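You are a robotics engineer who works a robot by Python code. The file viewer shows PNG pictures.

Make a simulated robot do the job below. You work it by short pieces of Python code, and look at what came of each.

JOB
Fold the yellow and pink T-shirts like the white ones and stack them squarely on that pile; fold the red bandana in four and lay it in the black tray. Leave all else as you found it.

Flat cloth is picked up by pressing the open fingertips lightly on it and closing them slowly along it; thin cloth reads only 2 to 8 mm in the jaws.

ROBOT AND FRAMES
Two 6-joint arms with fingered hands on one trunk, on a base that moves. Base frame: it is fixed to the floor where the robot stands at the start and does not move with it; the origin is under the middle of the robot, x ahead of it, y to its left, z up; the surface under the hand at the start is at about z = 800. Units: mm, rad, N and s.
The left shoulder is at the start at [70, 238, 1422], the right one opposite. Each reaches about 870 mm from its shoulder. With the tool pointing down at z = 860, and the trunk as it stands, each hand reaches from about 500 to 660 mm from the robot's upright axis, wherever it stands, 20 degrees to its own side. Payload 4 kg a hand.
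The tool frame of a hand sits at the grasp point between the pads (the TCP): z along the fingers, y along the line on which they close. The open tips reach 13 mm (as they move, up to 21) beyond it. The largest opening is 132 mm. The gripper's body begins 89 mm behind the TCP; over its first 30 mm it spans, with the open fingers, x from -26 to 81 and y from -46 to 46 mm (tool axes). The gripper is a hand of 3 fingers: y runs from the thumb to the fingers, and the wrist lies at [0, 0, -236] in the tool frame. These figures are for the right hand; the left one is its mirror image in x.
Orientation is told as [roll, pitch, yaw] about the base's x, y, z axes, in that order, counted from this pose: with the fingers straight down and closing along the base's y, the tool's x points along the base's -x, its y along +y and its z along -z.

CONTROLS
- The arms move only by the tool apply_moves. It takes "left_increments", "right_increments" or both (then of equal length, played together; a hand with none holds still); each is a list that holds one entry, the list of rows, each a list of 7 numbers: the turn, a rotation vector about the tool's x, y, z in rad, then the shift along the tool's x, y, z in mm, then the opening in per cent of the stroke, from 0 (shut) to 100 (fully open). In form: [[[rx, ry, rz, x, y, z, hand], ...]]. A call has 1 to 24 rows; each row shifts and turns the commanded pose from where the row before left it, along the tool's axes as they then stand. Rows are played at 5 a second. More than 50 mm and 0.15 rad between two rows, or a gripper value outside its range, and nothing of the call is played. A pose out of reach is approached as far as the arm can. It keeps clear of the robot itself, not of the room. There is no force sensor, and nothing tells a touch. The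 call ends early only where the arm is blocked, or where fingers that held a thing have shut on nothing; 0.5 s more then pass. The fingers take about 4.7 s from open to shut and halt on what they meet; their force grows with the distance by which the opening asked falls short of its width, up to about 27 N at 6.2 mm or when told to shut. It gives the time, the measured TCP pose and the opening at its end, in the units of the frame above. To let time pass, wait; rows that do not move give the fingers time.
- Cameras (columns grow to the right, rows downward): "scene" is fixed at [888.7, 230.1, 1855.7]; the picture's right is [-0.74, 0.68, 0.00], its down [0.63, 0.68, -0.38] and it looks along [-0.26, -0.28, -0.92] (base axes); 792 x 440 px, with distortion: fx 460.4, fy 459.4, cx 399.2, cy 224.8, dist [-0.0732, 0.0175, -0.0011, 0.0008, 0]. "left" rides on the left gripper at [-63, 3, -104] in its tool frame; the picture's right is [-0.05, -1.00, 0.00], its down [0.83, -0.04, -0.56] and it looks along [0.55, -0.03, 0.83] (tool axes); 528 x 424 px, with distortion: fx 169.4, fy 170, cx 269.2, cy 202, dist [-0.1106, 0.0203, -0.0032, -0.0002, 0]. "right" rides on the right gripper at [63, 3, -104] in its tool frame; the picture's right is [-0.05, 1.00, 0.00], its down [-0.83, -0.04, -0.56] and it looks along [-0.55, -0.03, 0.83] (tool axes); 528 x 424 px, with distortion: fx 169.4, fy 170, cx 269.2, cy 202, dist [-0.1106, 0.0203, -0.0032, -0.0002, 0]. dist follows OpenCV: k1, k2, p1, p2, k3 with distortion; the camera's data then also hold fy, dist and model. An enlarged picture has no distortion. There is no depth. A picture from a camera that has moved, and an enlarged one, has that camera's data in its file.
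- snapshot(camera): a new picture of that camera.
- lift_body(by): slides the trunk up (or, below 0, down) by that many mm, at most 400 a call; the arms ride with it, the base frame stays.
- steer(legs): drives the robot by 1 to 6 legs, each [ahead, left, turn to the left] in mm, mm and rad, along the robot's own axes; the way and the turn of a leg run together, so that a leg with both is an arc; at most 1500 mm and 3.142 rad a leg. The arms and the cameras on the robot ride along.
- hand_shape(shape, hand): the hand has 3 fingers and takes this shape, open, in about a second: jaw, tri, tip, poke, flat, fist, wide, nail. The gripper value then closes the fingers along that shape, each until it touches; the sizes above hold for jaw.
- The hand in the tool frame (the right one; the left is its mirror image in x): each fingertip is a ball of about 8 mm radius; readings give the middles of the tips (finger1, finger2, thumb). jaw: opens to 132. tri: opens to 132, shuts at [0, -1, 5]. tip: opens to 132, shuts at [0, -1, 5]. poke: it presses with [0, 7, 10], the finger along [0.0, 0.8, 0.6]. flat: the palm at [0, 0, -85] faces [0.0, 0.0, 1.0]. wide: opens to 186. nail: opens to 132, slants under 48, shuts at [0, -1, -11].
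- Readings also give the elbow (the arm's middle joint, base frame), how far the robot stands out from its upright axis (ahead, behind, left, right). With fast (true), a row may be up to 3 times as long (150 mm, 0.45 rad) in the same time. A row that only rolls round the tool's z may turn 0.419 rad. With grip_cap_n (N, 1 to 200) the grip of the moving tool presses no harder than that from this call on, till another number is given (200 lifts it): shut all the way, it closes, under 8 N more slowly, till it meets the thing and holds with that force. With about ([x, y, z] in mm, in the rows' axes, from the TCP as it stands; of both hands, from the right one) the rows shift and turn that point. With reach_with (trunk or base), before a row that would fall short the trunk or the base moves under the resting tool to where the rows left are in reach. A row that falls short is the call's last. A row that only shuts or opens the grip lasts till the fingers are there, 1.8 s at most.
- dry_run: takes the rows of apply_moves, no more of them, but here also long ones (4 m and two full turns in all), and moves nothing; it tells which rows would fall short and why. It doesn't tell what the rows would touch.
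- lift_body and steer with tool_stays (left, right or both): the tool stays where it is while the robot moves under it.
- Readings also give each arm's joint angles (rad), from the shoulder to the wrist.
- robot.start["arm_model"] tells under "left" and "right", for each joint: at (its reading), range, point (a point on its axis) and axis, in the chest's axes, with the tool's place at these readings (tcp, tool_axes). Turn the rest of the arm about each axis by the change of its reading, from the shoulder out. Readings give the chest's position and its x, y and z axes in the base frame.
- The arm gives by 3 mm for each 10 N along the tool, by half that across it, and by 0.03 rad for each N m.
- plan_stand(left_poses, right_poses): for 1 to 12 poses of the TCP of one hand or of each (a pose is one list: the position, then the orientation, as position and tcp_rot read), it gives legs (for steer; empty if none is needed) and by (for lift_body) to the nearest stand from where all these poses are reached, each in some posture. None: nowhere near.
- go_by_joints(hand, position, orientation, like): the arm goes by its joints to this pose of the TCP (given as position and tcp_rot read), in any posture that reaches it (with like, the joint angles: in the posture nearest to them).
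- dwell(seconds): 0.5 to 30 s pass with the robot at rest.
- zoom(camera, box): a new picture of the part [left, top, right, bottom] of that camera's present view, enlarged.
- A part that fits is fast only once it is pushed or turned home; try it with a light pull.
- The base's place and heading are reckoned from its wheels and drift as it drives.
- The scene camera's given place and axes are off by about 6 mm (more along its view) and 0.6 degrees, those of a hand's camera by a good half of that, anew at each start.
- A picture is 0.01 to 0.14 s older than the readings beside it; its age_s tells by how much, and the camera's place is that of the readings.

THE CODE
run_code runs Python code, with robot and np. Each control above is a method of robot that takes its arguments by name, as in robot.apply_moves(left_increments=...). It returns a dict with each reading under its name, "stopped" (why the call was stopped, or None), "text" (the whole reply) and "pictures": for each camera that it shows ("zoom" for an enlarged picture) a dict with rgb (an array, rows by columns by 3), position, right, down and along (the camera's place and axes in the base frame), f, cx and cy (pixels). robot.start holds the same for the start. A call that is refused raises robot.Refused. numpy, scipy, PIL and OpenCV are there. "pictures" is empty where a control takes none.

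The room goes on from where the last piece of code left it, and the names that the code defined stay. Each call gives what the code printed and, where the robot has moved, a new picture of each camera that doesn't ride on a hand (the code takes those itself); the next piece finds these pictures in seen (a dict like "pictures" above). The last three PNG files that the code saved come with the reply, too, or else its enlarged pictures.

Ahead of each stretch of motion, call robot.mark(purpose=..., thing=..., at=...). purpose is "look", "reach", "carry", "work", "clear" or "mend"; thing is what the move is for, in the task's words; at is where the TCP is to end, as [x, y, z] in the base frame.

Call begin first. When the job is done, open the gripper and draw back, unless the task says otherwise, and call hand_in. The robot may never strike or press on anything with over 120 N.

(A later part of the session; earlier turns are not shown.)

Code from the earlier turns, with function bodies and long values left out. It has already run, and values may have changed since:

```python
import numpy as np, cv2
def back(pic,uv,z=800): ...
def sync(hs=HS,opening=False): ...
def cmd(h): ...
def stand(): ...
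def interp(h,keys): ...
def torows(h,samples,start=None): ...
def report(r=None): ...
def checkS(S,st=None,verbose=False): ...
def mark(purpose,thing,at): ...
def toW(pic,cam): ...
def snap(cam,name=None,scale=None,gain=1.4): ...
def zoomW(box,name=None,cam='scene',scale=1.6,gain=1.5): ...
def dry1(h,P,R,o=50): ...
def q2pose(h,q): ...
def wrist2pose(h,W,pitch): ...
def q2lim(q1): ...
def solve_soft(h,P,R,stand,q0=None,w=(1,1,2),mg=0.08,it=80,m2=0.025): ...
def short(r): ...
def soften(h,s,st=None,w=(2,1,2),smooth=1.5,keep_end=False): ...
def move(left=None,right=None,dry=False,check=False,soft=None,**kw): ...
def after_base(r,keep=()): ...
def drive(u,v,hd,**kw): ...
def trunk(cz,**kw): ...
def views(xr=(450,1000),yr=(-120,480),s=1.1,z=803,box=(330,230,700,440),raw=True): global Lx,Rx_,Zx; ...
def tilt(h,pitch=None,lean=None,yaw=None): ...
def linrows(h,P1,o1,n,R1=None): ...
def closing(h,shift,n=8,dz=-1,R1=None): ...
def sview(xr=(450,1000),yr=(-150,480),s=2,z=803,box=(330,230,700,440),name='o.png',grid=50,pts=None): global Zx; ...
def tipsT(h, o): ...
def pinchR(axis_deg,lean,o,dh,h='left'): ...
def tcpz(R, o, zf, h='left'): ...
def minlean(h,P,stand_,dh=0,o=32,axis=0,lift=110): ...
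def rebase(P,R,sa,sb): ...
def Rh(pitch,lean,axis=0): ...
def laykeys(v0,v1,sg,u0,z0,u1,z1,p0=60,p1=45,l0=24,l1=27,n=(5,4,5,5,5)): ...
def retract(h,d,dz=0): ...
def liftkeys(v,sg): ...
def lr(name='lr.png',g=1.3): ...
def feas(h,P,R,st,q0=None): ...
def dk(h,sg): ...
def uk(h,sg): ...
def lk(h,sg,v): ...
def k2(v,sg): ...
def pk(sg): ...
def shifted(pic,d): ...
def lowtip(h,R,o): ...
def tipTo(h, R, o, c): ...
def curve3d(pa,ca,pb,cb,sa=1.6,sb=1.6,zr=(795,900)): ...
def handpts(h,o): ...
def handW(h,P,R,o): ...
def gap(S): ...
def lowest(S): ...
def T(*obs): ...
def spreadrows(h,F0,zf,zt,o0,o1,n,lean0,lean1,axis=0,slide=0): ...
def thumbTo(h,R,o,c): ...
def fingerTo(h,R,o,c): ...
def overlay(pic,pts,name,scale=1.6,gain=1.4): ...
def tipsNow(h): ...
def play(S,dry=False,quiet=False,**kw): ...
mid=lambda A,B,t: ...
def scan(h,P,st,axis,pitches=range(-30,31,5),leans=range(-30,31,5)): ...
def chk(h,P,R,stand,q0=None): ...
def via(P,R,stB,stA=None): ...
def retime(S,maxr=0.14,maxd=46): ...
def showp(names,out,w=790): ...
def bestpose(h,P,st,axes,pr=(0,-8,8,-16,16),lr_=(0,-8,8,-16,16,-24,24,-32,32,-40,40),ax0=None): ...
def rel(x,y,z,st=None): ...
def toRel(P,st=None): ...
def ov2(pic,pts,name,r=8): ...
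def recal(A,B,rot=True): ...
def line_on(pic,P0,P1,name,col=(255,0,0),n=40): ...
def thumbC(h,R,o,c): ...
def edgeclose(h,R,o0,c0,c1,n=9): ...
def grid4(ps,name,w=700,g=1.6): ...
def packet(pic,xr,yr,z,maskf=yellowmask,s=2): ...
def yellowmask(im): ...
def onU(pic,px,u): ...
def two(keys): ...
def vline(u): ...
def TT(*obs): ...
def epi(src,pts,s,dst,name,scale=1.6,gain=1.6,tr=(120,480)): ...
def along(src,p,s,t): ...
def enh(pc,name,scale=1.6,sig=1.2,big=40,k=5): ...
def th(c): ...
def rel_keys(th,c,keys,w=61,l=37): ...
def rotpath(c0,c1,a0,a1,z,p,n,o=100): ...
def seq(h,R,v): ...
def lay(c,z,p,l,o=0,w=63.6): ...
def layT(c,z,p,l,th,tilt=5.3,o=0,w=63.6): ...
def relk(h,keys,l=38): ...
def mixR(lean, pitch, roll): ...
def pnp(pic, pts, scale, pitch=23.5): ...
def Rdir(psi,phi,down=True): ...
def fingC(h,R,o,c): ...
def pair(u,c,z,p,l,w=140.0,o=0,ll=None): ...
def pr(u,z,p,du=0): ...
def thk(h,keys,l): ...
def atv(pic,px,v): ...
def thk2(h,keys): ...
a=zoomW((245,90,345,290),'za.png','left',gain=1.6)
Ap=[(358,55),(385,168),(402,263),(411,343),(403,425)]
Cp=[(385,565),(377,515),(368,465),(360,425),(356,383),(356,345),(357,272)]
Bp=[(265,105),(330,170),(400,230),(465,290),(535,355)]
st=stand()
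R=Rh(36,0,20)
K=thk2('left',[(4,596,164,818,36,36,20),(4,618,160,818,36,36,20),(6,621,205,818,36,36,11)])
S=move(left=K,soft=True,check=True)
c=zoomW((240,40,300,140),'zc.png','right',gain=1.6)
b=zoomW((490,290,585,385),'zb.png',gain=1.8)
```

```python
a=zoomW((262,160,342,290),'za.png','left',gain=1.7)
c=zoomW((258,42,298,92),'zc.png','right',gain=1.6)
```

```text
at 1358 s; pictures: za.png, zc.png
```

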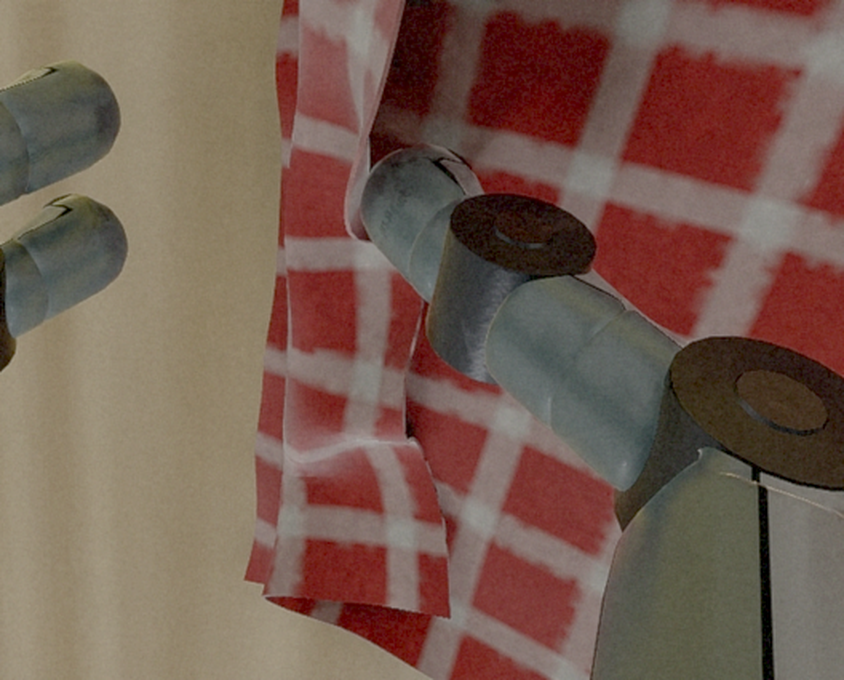

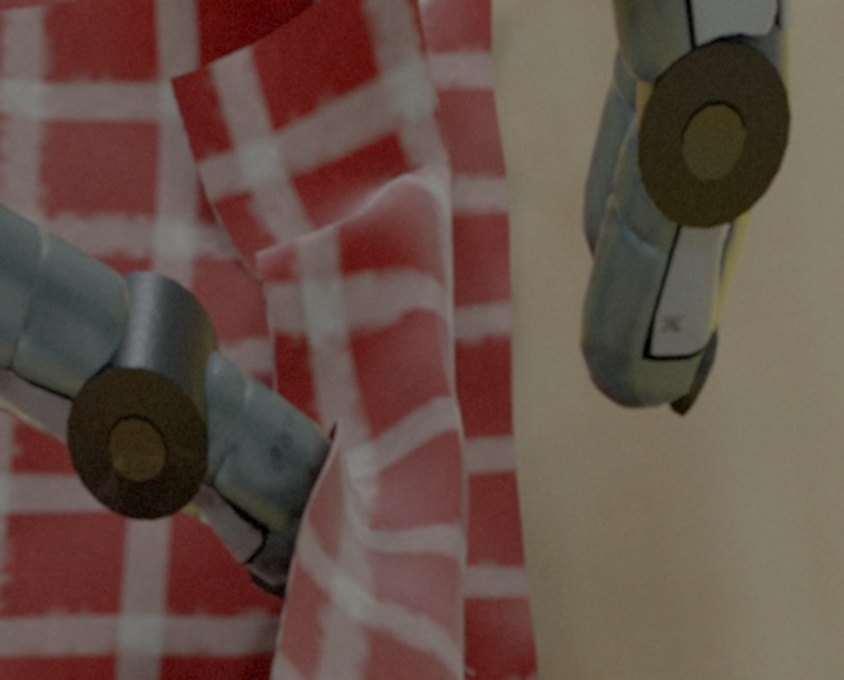

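```python
K=thk2('left',[(2,624,202,819,35,33,12)])
S=move(left=K,check=True)
S['left']+=edgeclose('left',Rh(35,-12,0),33,(624,202,819),(625,202,820.5),9)
print(lowest(S))
mark('mend','red bandana: pinch folded-back edge',S['left'][-1][0])
play(S)
Lx=snap('left','l.png')
c=zoomW((240,40,300,140),'zc.png','right',gain=1.6)
b=zoomW((490,290,585,385),'zb.png',gain=1.8)
```

```text
left rows 2 max step 1.9 0.013 max dq 0.01 margin (np.float64(0.07), 0, [-0.08, -0.09, 0.0, 1.81, 0.15, -1.13, -0.12])
{'left': [810, 810, 810, 810, 811, 811, 811, 811, 811, 811, 810, 810, 810]}
l [630.  202.5 829. ] err [-0.1 -0.2  0.6] rot [ 0.01 -0.    0.  ] open 3.0 tips [[-11.8, 4.5, 2.8], [11.9, 3.8, 3.4], [0.2, -3.4, 1.4]]
r [616.3  -6.1 908.2] err [-0.7 -0.1  0.2] rot [ 0.  0. -0.] open 2.4 tips [[13.0, 6.2, 2.4], [-12.1, 4.4, 3.1], [0.0, -4.3, 1.1]]
stand [ 117.3   37.9    0.1 1324.6] t 1360.9 stopped None
at 1362 s; pictures: scene, l.png, zc.png, zb.png
```

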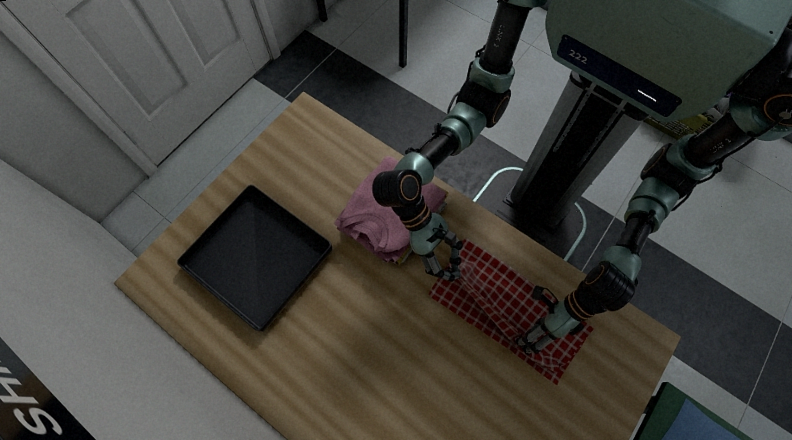

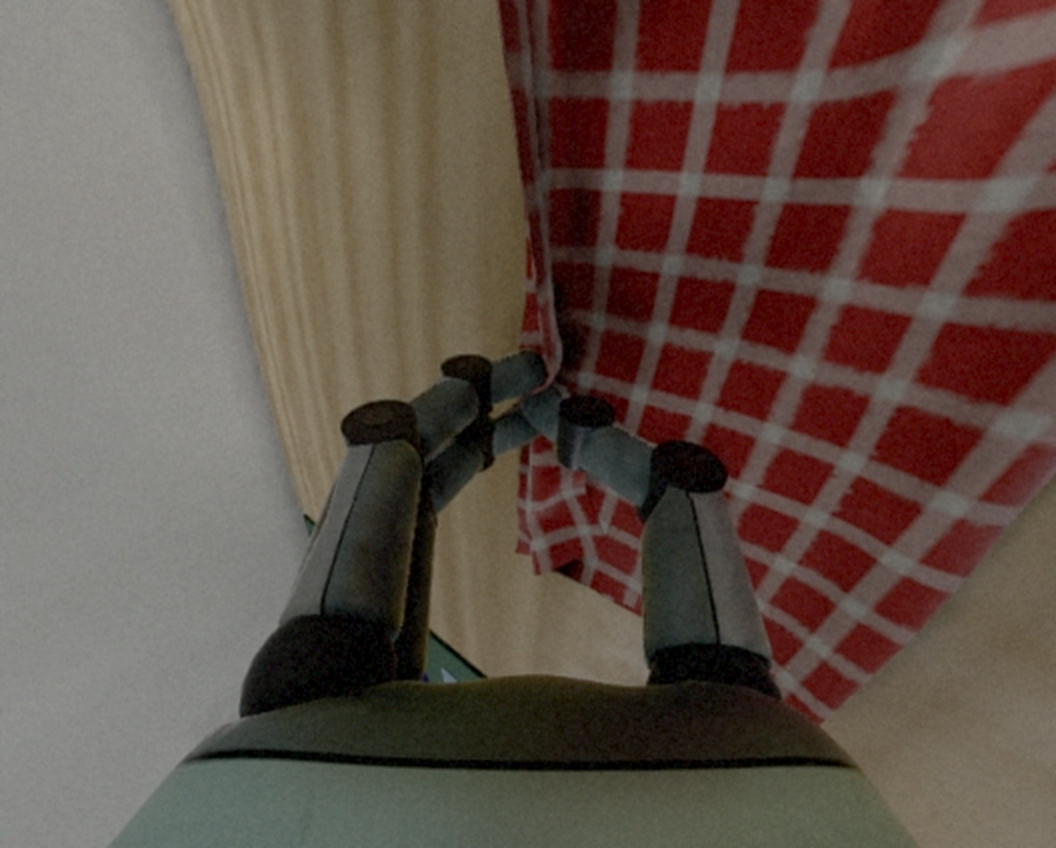

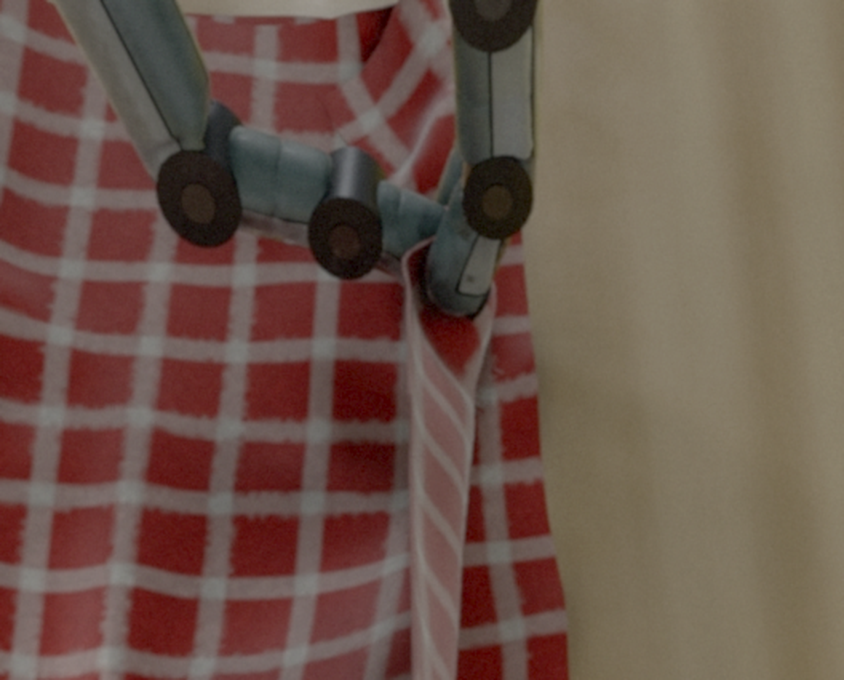

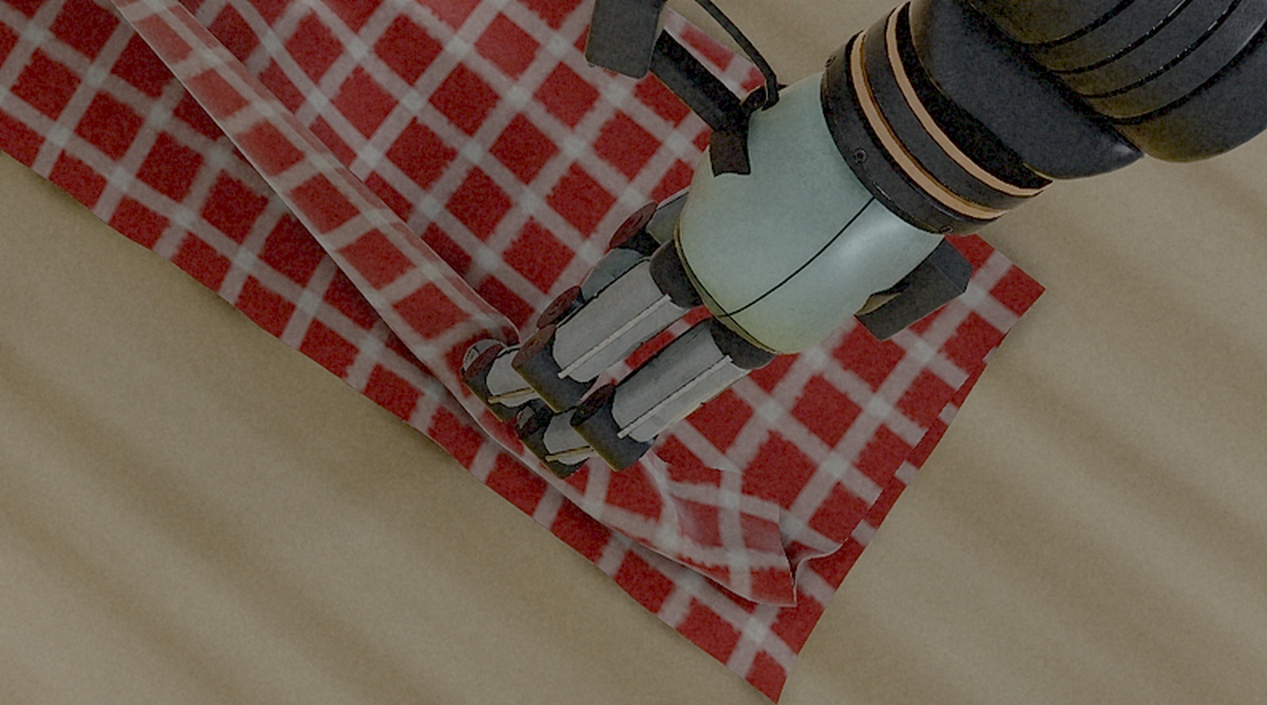

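```python
KL=[(4,np.array([632,204,850.]),Rh(22,-12,0),0),(5,np.array([630,208,878.]),Rh(0,-12,0),0)]
KR=[(9,np.array([632,-15,878.]),Rh(-2,38,0),0)]
S=move(left=KL,right=KR,soft=True,check=True); print(lowest(S)); print([round(np.linalg.norm(l[0]-r[0])) for l,r in zip(S['left'],S['right'])])
mark('mend','red bandana: turn folded-back edge forward',KL[-1][1])
play(S)
Lx=snap('left','l.png')
c=zoomW((200,0,335,200),'zc.png','right',gain=1.5)
b=zoomW((450,255,600,390),'zb.png',gain=1.8)
```

```text
left rows 9 max step 6.9 0.093 max dq 0.11 margin (np.float64(0.07), 0, [-0.09, -0.09, 0.0, 1.82, 0.15, -1.17, -0.12])
right rows 9 max step 5.1 0.022 max dq 0.03 margin (np.float64(0.06), 7, [0.34, -0.1, 0.0, 1.42, 0.59, -1.73, 0.15])
{'left': [814, 820, 827, 833, 840, 848, 855, 860, 863], 'right': [887, 884, 880, 875, 871, 867, 863, 860, 858]}
[223, 221, 220, 219, 219, 219, 221, 222, 223]
l [630.  207.2 878.9] err [-0.  -0.8  0.9] rot [0. 0. 0.] open 2.4 tips [[-11.8, 4.5, 2.8], [11.7, 4.5, 3.5], [-0.3, -2.3, 0.2]]
r [632.1 -14.7 878.3] err [0.1 0.3 0.3] rot [ 0. -0.  0.] open 2.4 tips [[13.0, 6.2, 2.4], [-12.1, 4.4, 3.1], [0.0, -4.3, 1.1]]
stand [ 117.3   37.9    0.1 1324.6] t 1364.8 stopped None
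at 1366 s; pictures: scene, l.png, zc.png, zb.png
```

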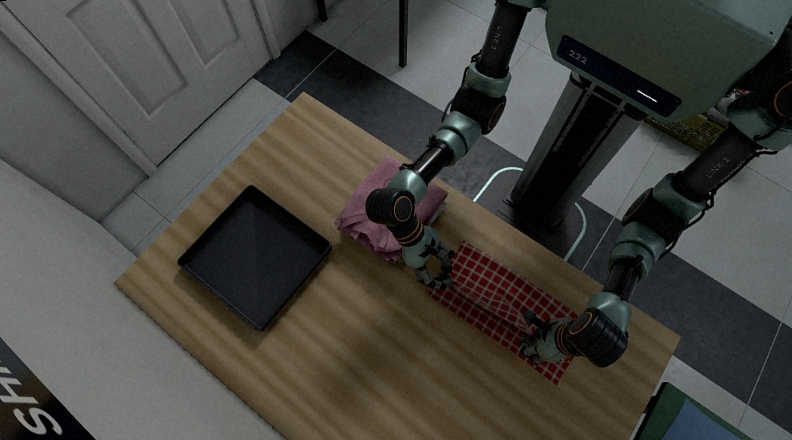

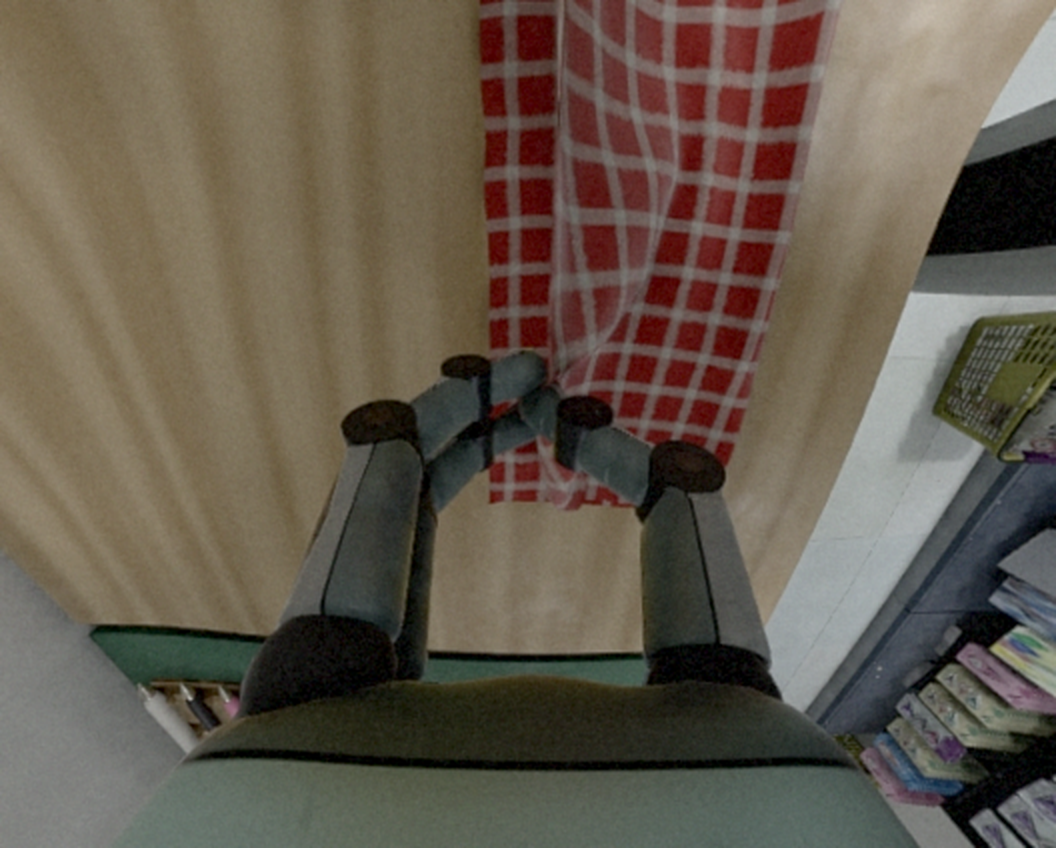

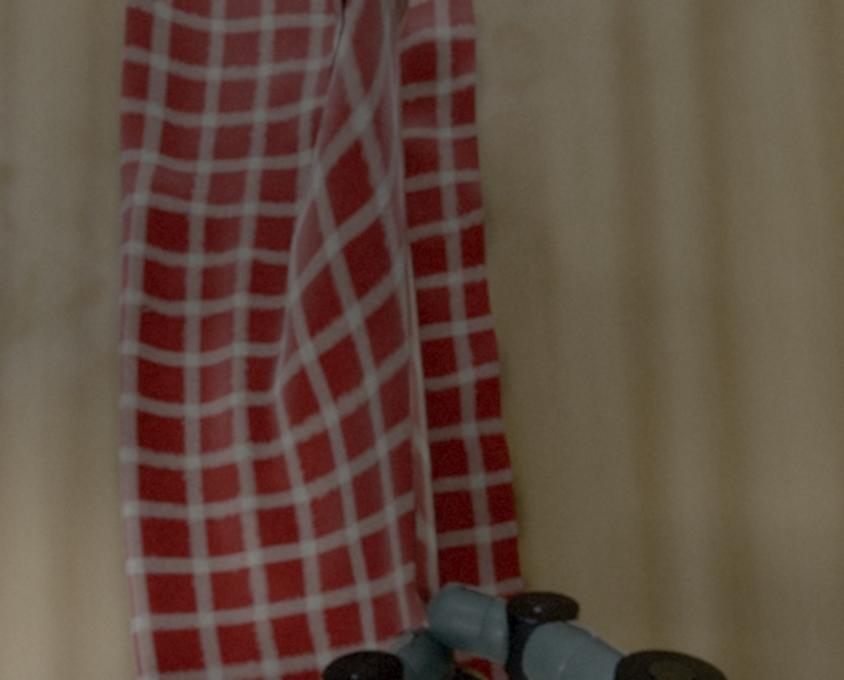

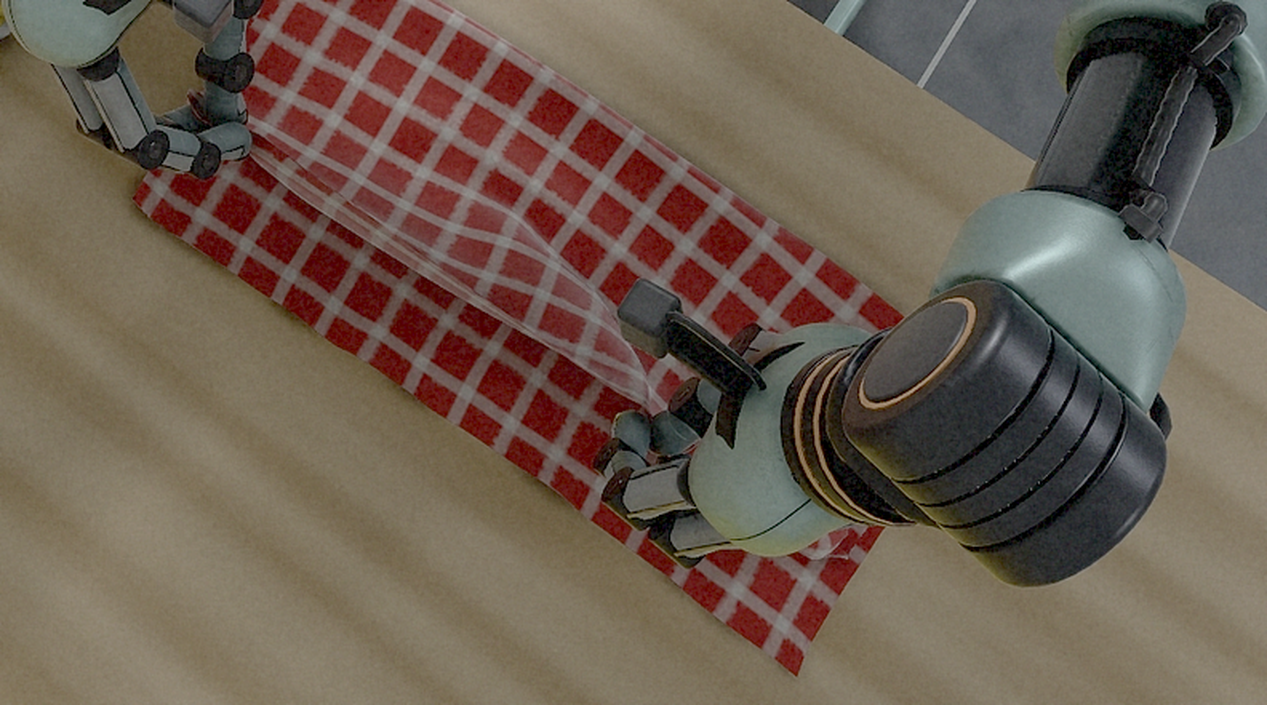

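```python
a=zoomW((235,180,335,275),'za.png','left',gain=1.7)
c=zoomW((230,0,310,60),'zc.png','right',gain=1.5)
views(xr=(400,760),yr=(-80,340),s=1.6,z=805,box=(410,210,650,400),raw=False)
a=zoomW((250,195,320,265),'za.png','left',gain=1.7)
Rx_=snap('right','r.png')
```

```text
at 1369 s; pictures: o.png, za.png, r.png
```

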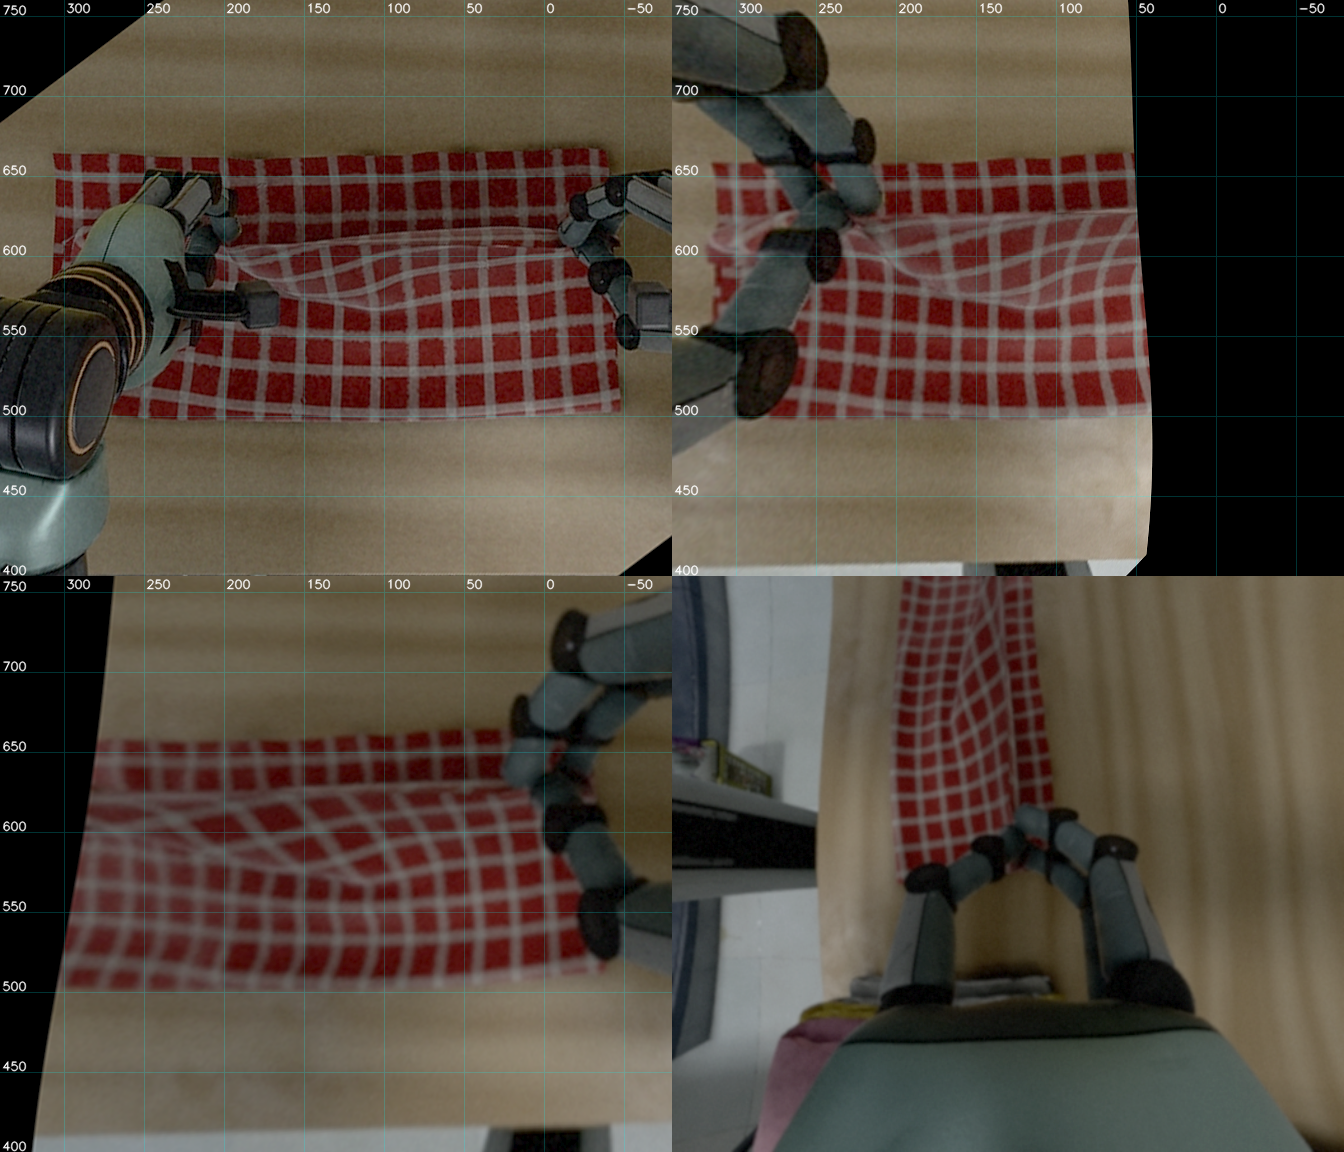

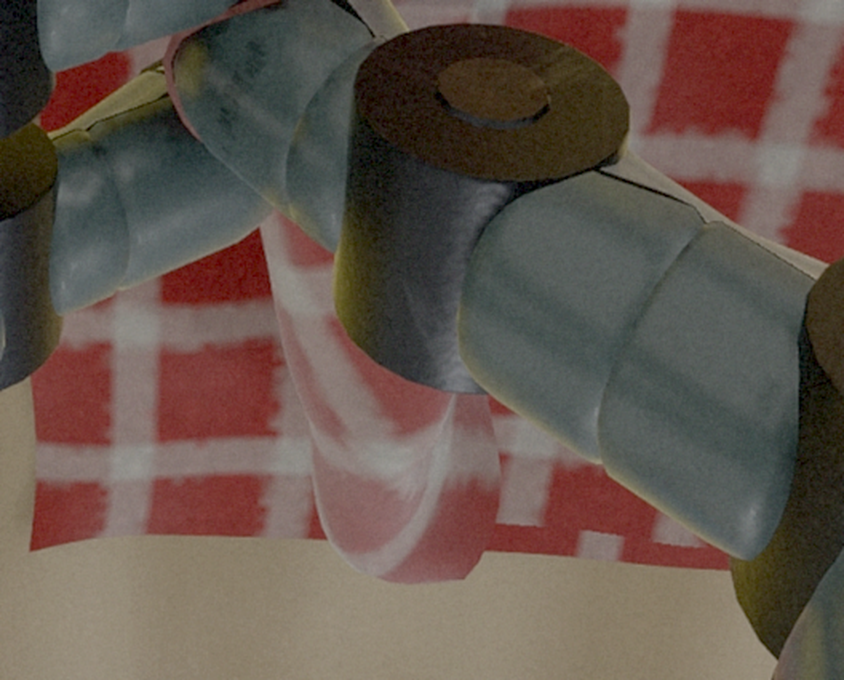

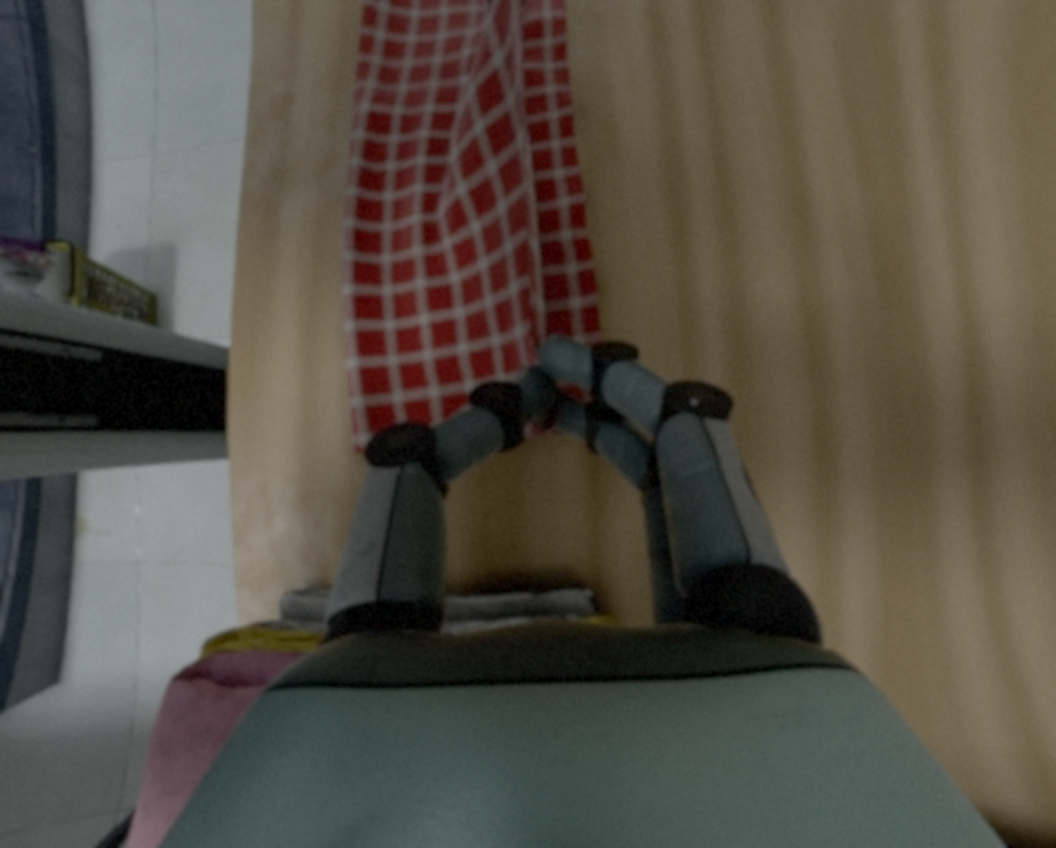

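```python
KL=[(5,np.array([652,205,852.]),Rh(-12,-12,0),0),(5,np.array([668,204,826.]),Rh(-24,-12,0),0)]
KR=[(5,np.array([648,-17,854.]),Rh(-12,35,0),0),(5,np.array([660,-18,831.]),Rh(-24,32,0),0)]
S=move(left=KL,right=KR,soft=True,check=True); print(lowest(S))
mark('work','red bandana: lay half fold edge on edge',KL[-1][1])
play(S)
views(xr=(400,760),yr=(-80,340),s=1.6,z=805,box=(410,210,650,400),raw=True)
```

```text
left rows 10 max step 8.1 0.05 max dq 0.2 margin (np.float64(0.1), 1, [0.41, -0.05, 0.0, 1.44, 0.17, -1.9, 0.08])
right rows 10 max step 6.9 0.052 max dq 0.17 margin (np.float64(0.07), 0, [0.36, -0.1, 0.0, 1.37, 0.58, -1.74, 0.16])
{'left': [859, 854, 847, 841, 834, 828, 821, 815, 810, 807], 'right': [855, 850, 844, 838, 833, 827, 822, 816, 811, 809]}
l [668.2 204.4 826.5] err [0.2 0.4 0.5] rot [-0. -0. -0.] open 2.2 tips [[-11.8, 4.5, 2.8], [11.7, 4.5, 3.5], [-0.3, -2.3, 0.2]]
r [659.2 -18.2 830.8] err [-0.8 -0.2 -0.2] rot [ 0.  0. -0.] open 2.4 tips [[12.7, 5.4, 4.0], [-12.1, 4.4, 3.1], [0.0, -4.3, 1.1]]
stand [ 117.3   37.9    0.1 1324.6] t 1372.4 stopped None
at 1372 s; pictures: scene, l.png, z1.png, o.png
```

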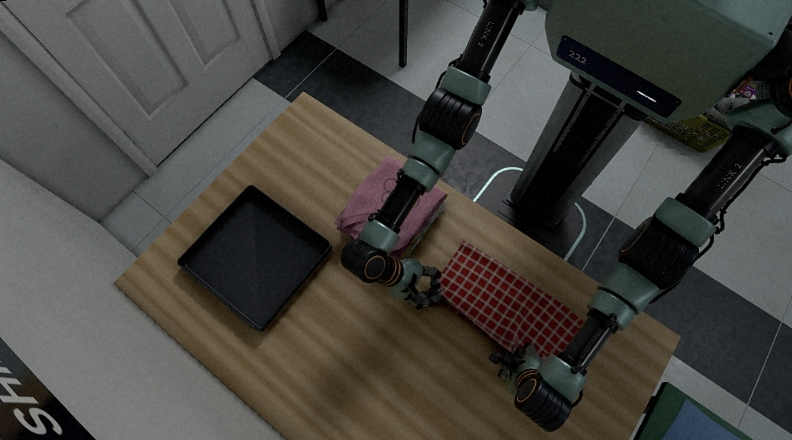

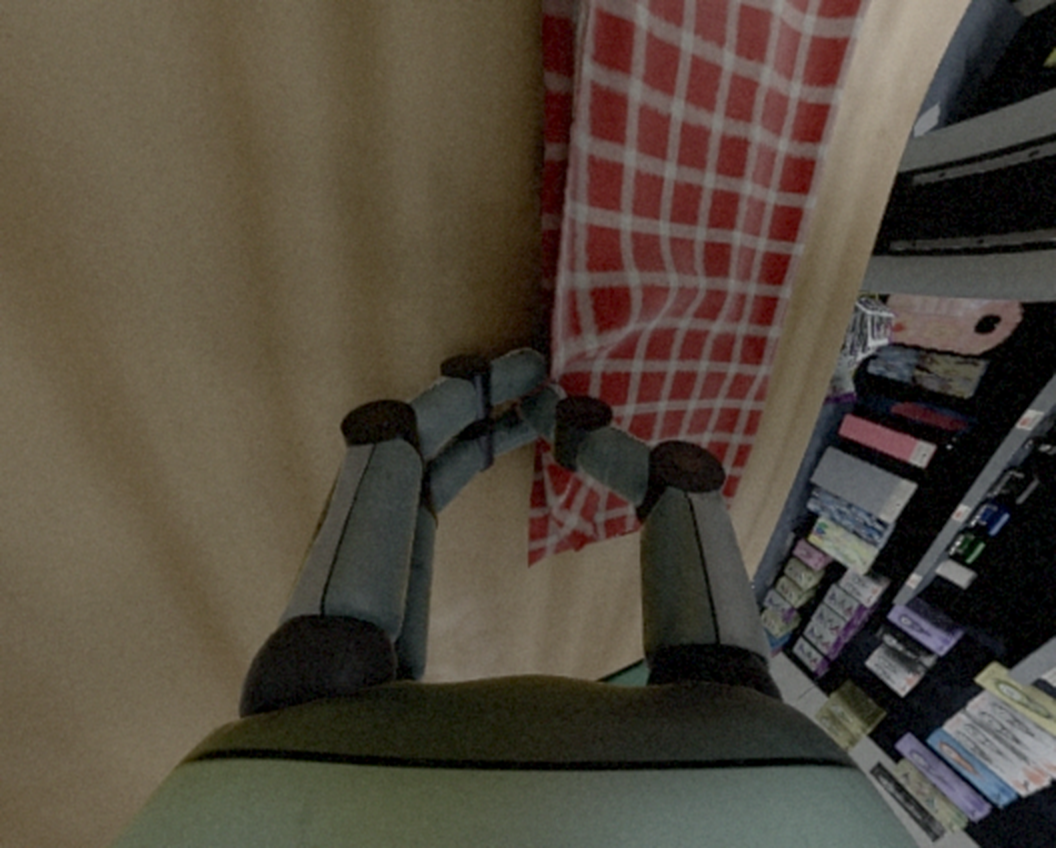

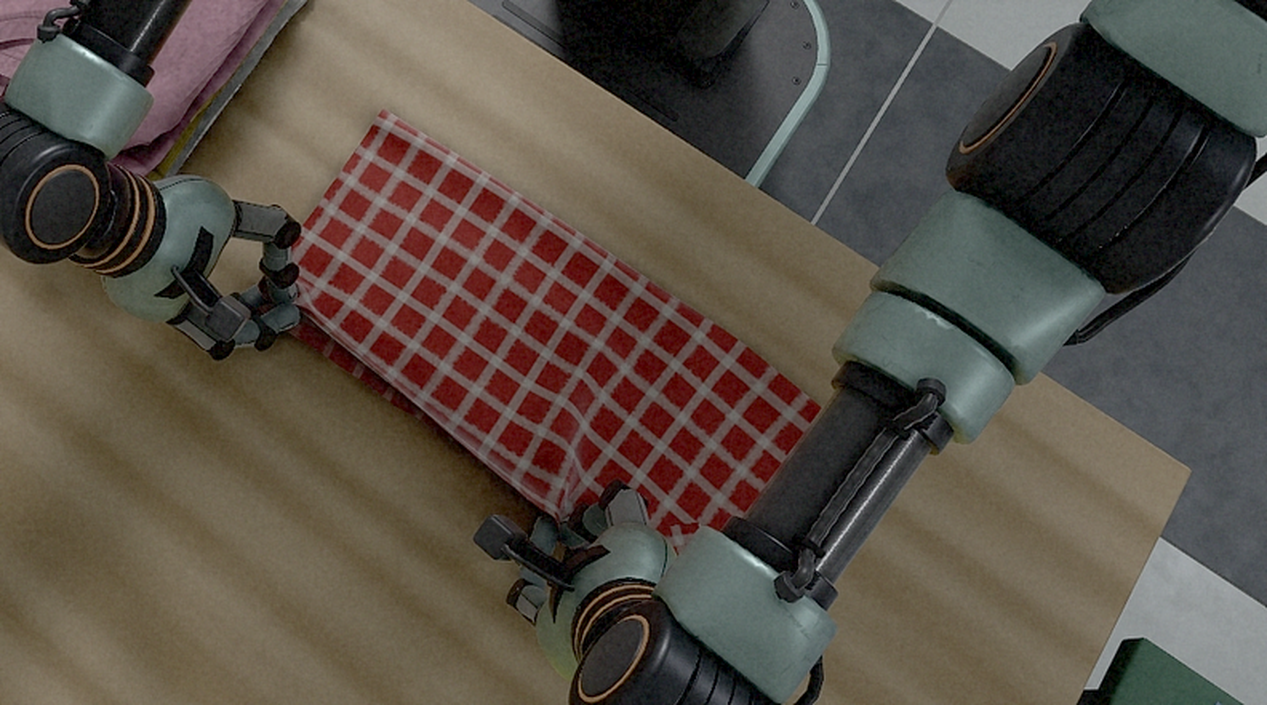

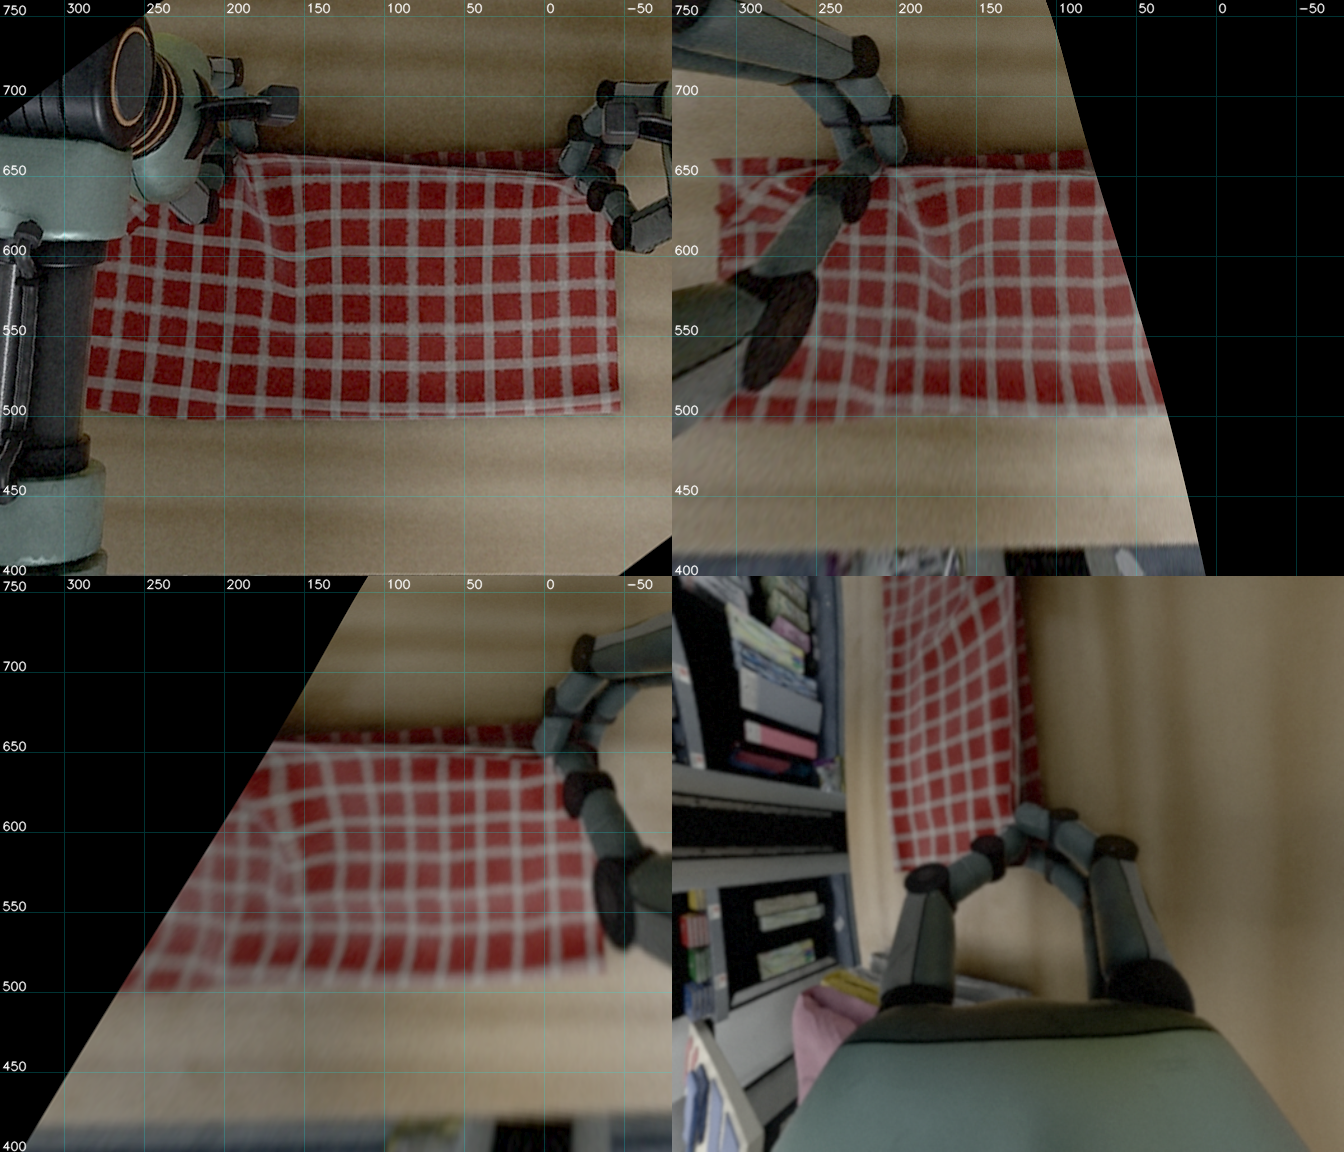

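```python
print(tipsNow('left'))
R0=Rh(-24,-12,0)
K=[(3,np.array([667,205,829.]),Rh(-22,-12,0),14/1.32),(3,np.array([670,206,838.]),Rh(-14,-11,0),30/1.32),(4,np.array([660,214,866.]),Rh(8,-9,0),34/1.32)]+thk2('left',[(6,598,228,838,34,36,8)])
S=move(left=K,soft=True,check=True); print(lowest(S))
print([np.round(P+tipsT('left',o*1.32)@R.T)[[0,2]].astype(int).tolist() for P,R,o in S['left'][:10]])
mark('mend','red bandana: dog-ear at corner A',K[-1][1])
play(S)
views(xr=(400,760),yr=(-80,340),s=1.6,z=805,box=(410,210,650,400),raw=True)
```

```text
[[672.38 192.29 824.6 ]
 [670.19 215.1  819.37]
 [666.06 204.05 827.23]]
left rows 16 max step 9.9 0.108 max dq 0.19 margin (np.float64(0.09), 13, [-0.03, -0.07, 0.0, 1.88, 0.08, -1.37, -0.05])
{'left': [808, 808, 808, 810, 813, 817, 826, 838, 848, 850, 847, 843, 838, 834, 831, 829]}
[[[675, 215, 816], [656, 203, 827]], [[676, 215, 816], [654, 204, 829]], [[678, 216, 816], [651, 204, 832]], [[682, 216, 818], [649, 205, 834]], [[687, 216, 821], [648, 205, 837]], [[691, 217, 825], [646, 205, 840]], [[691, 218, 834], [645, 206, 845]], [[690, 220, 845], [642, 209, 852]], [[689, 223, 856], [639, 211, 858]], [[686, 225, 863], [635, 213, 859]]]
l [617.9 228.3 856.5] err [-0.3 -0.2  0.6] rot [ 0.  0. -0.] open 34.3 tips [[-12.3, 25.5, 6.0], [12.0, 26.1, 5.4], [0.0, -26.7, 4.0]]
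r [659.2 -18.8 831.2] err [-0.8 -0.8  0.2] rot [ 0.  0. -0.] open 2.4 tips [[12.7, 5.4, 4.0], [-12.1, 4.4, 3.1], [0.0, -4.3, 1.1]]
stand [ 117.3   37.9    0.1 1324.6] t 1376.8 stopped None
at 1377 s; pictures: scene, l.png, z1.png, o.png
```

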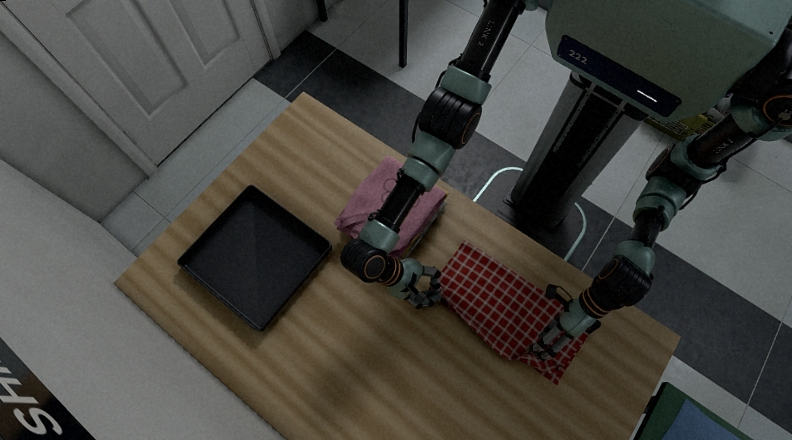

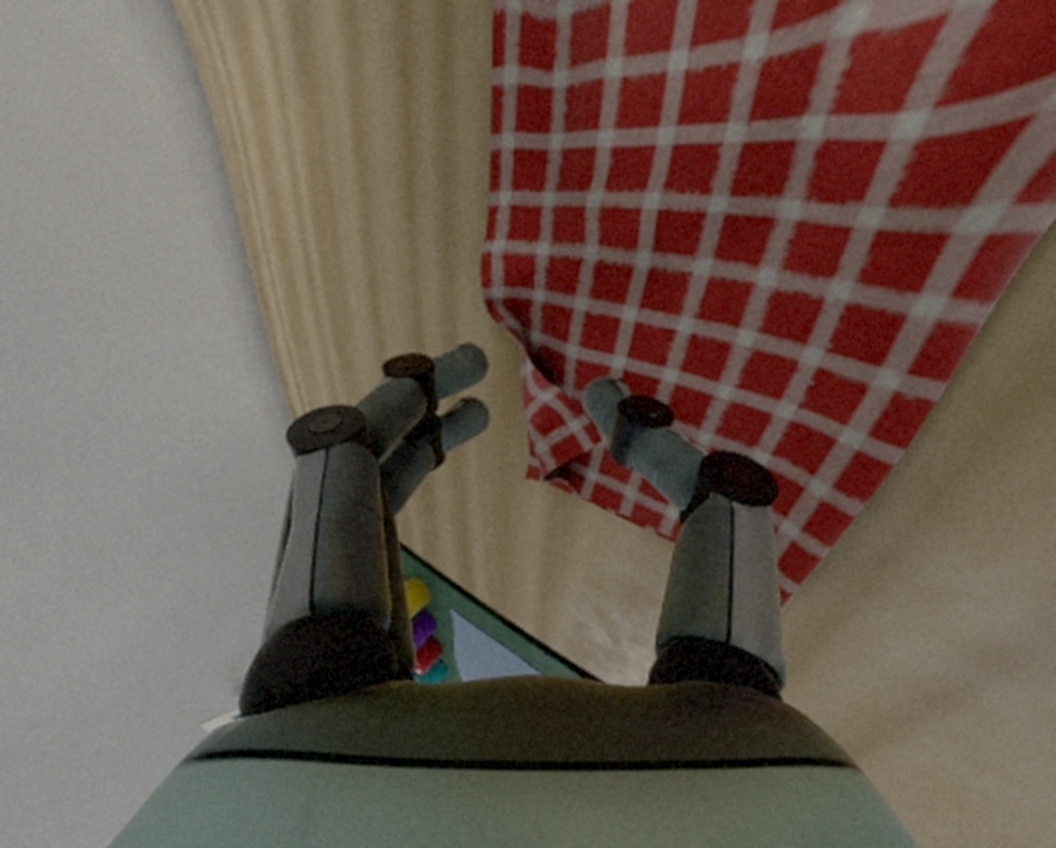

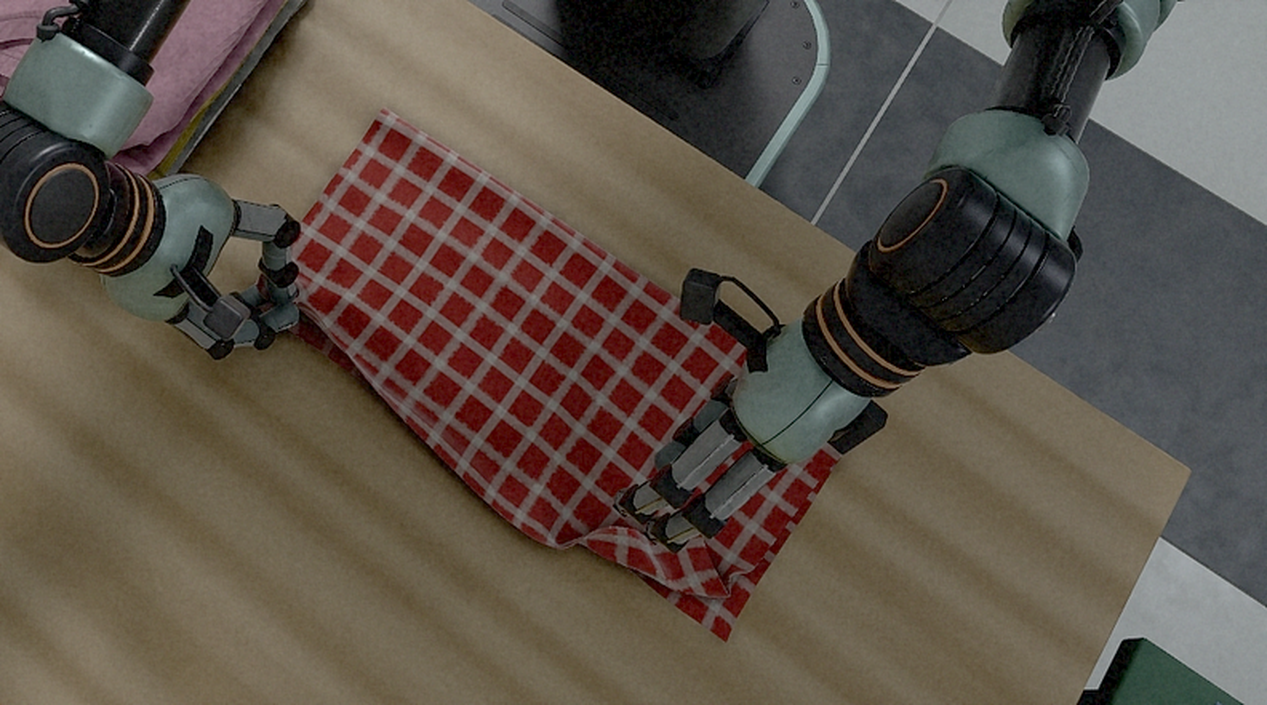

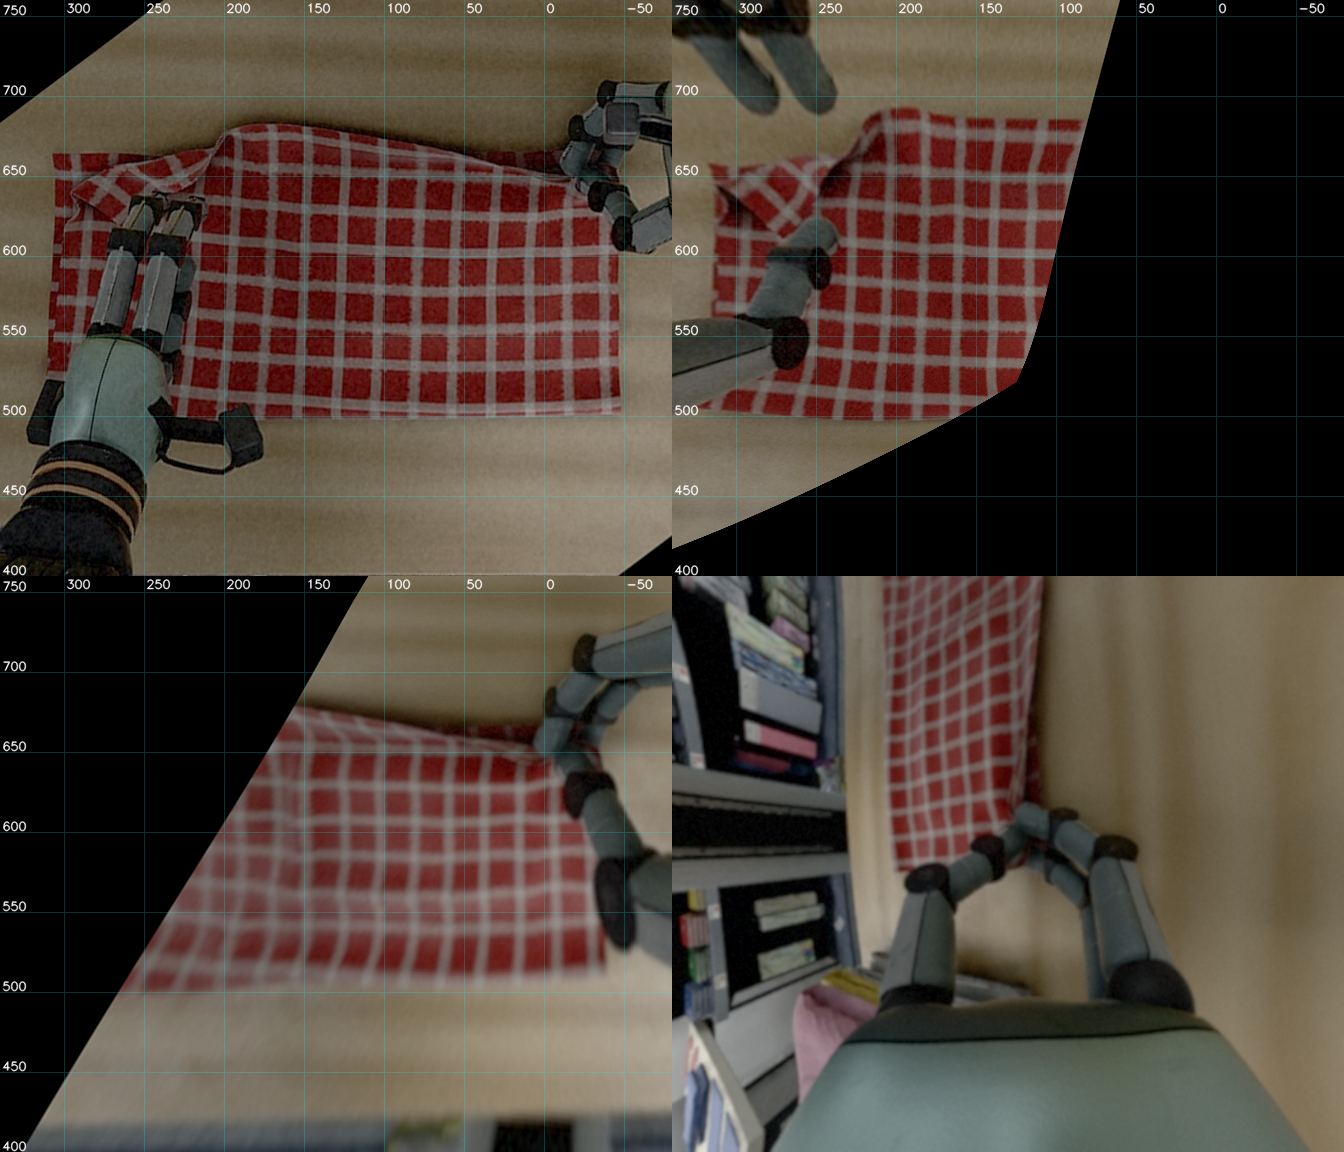

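```python
a=zoomW((232,130,332,255),'za.png','left',gain=1.7)
b=zoomW((508,290,572,385),'zb.png',gain=1.8)
b=zoomW((505,332,570,388),'zb.png',gain=1.8)
```

```text
at 1377 s; pictures: za.png, zb.png
```

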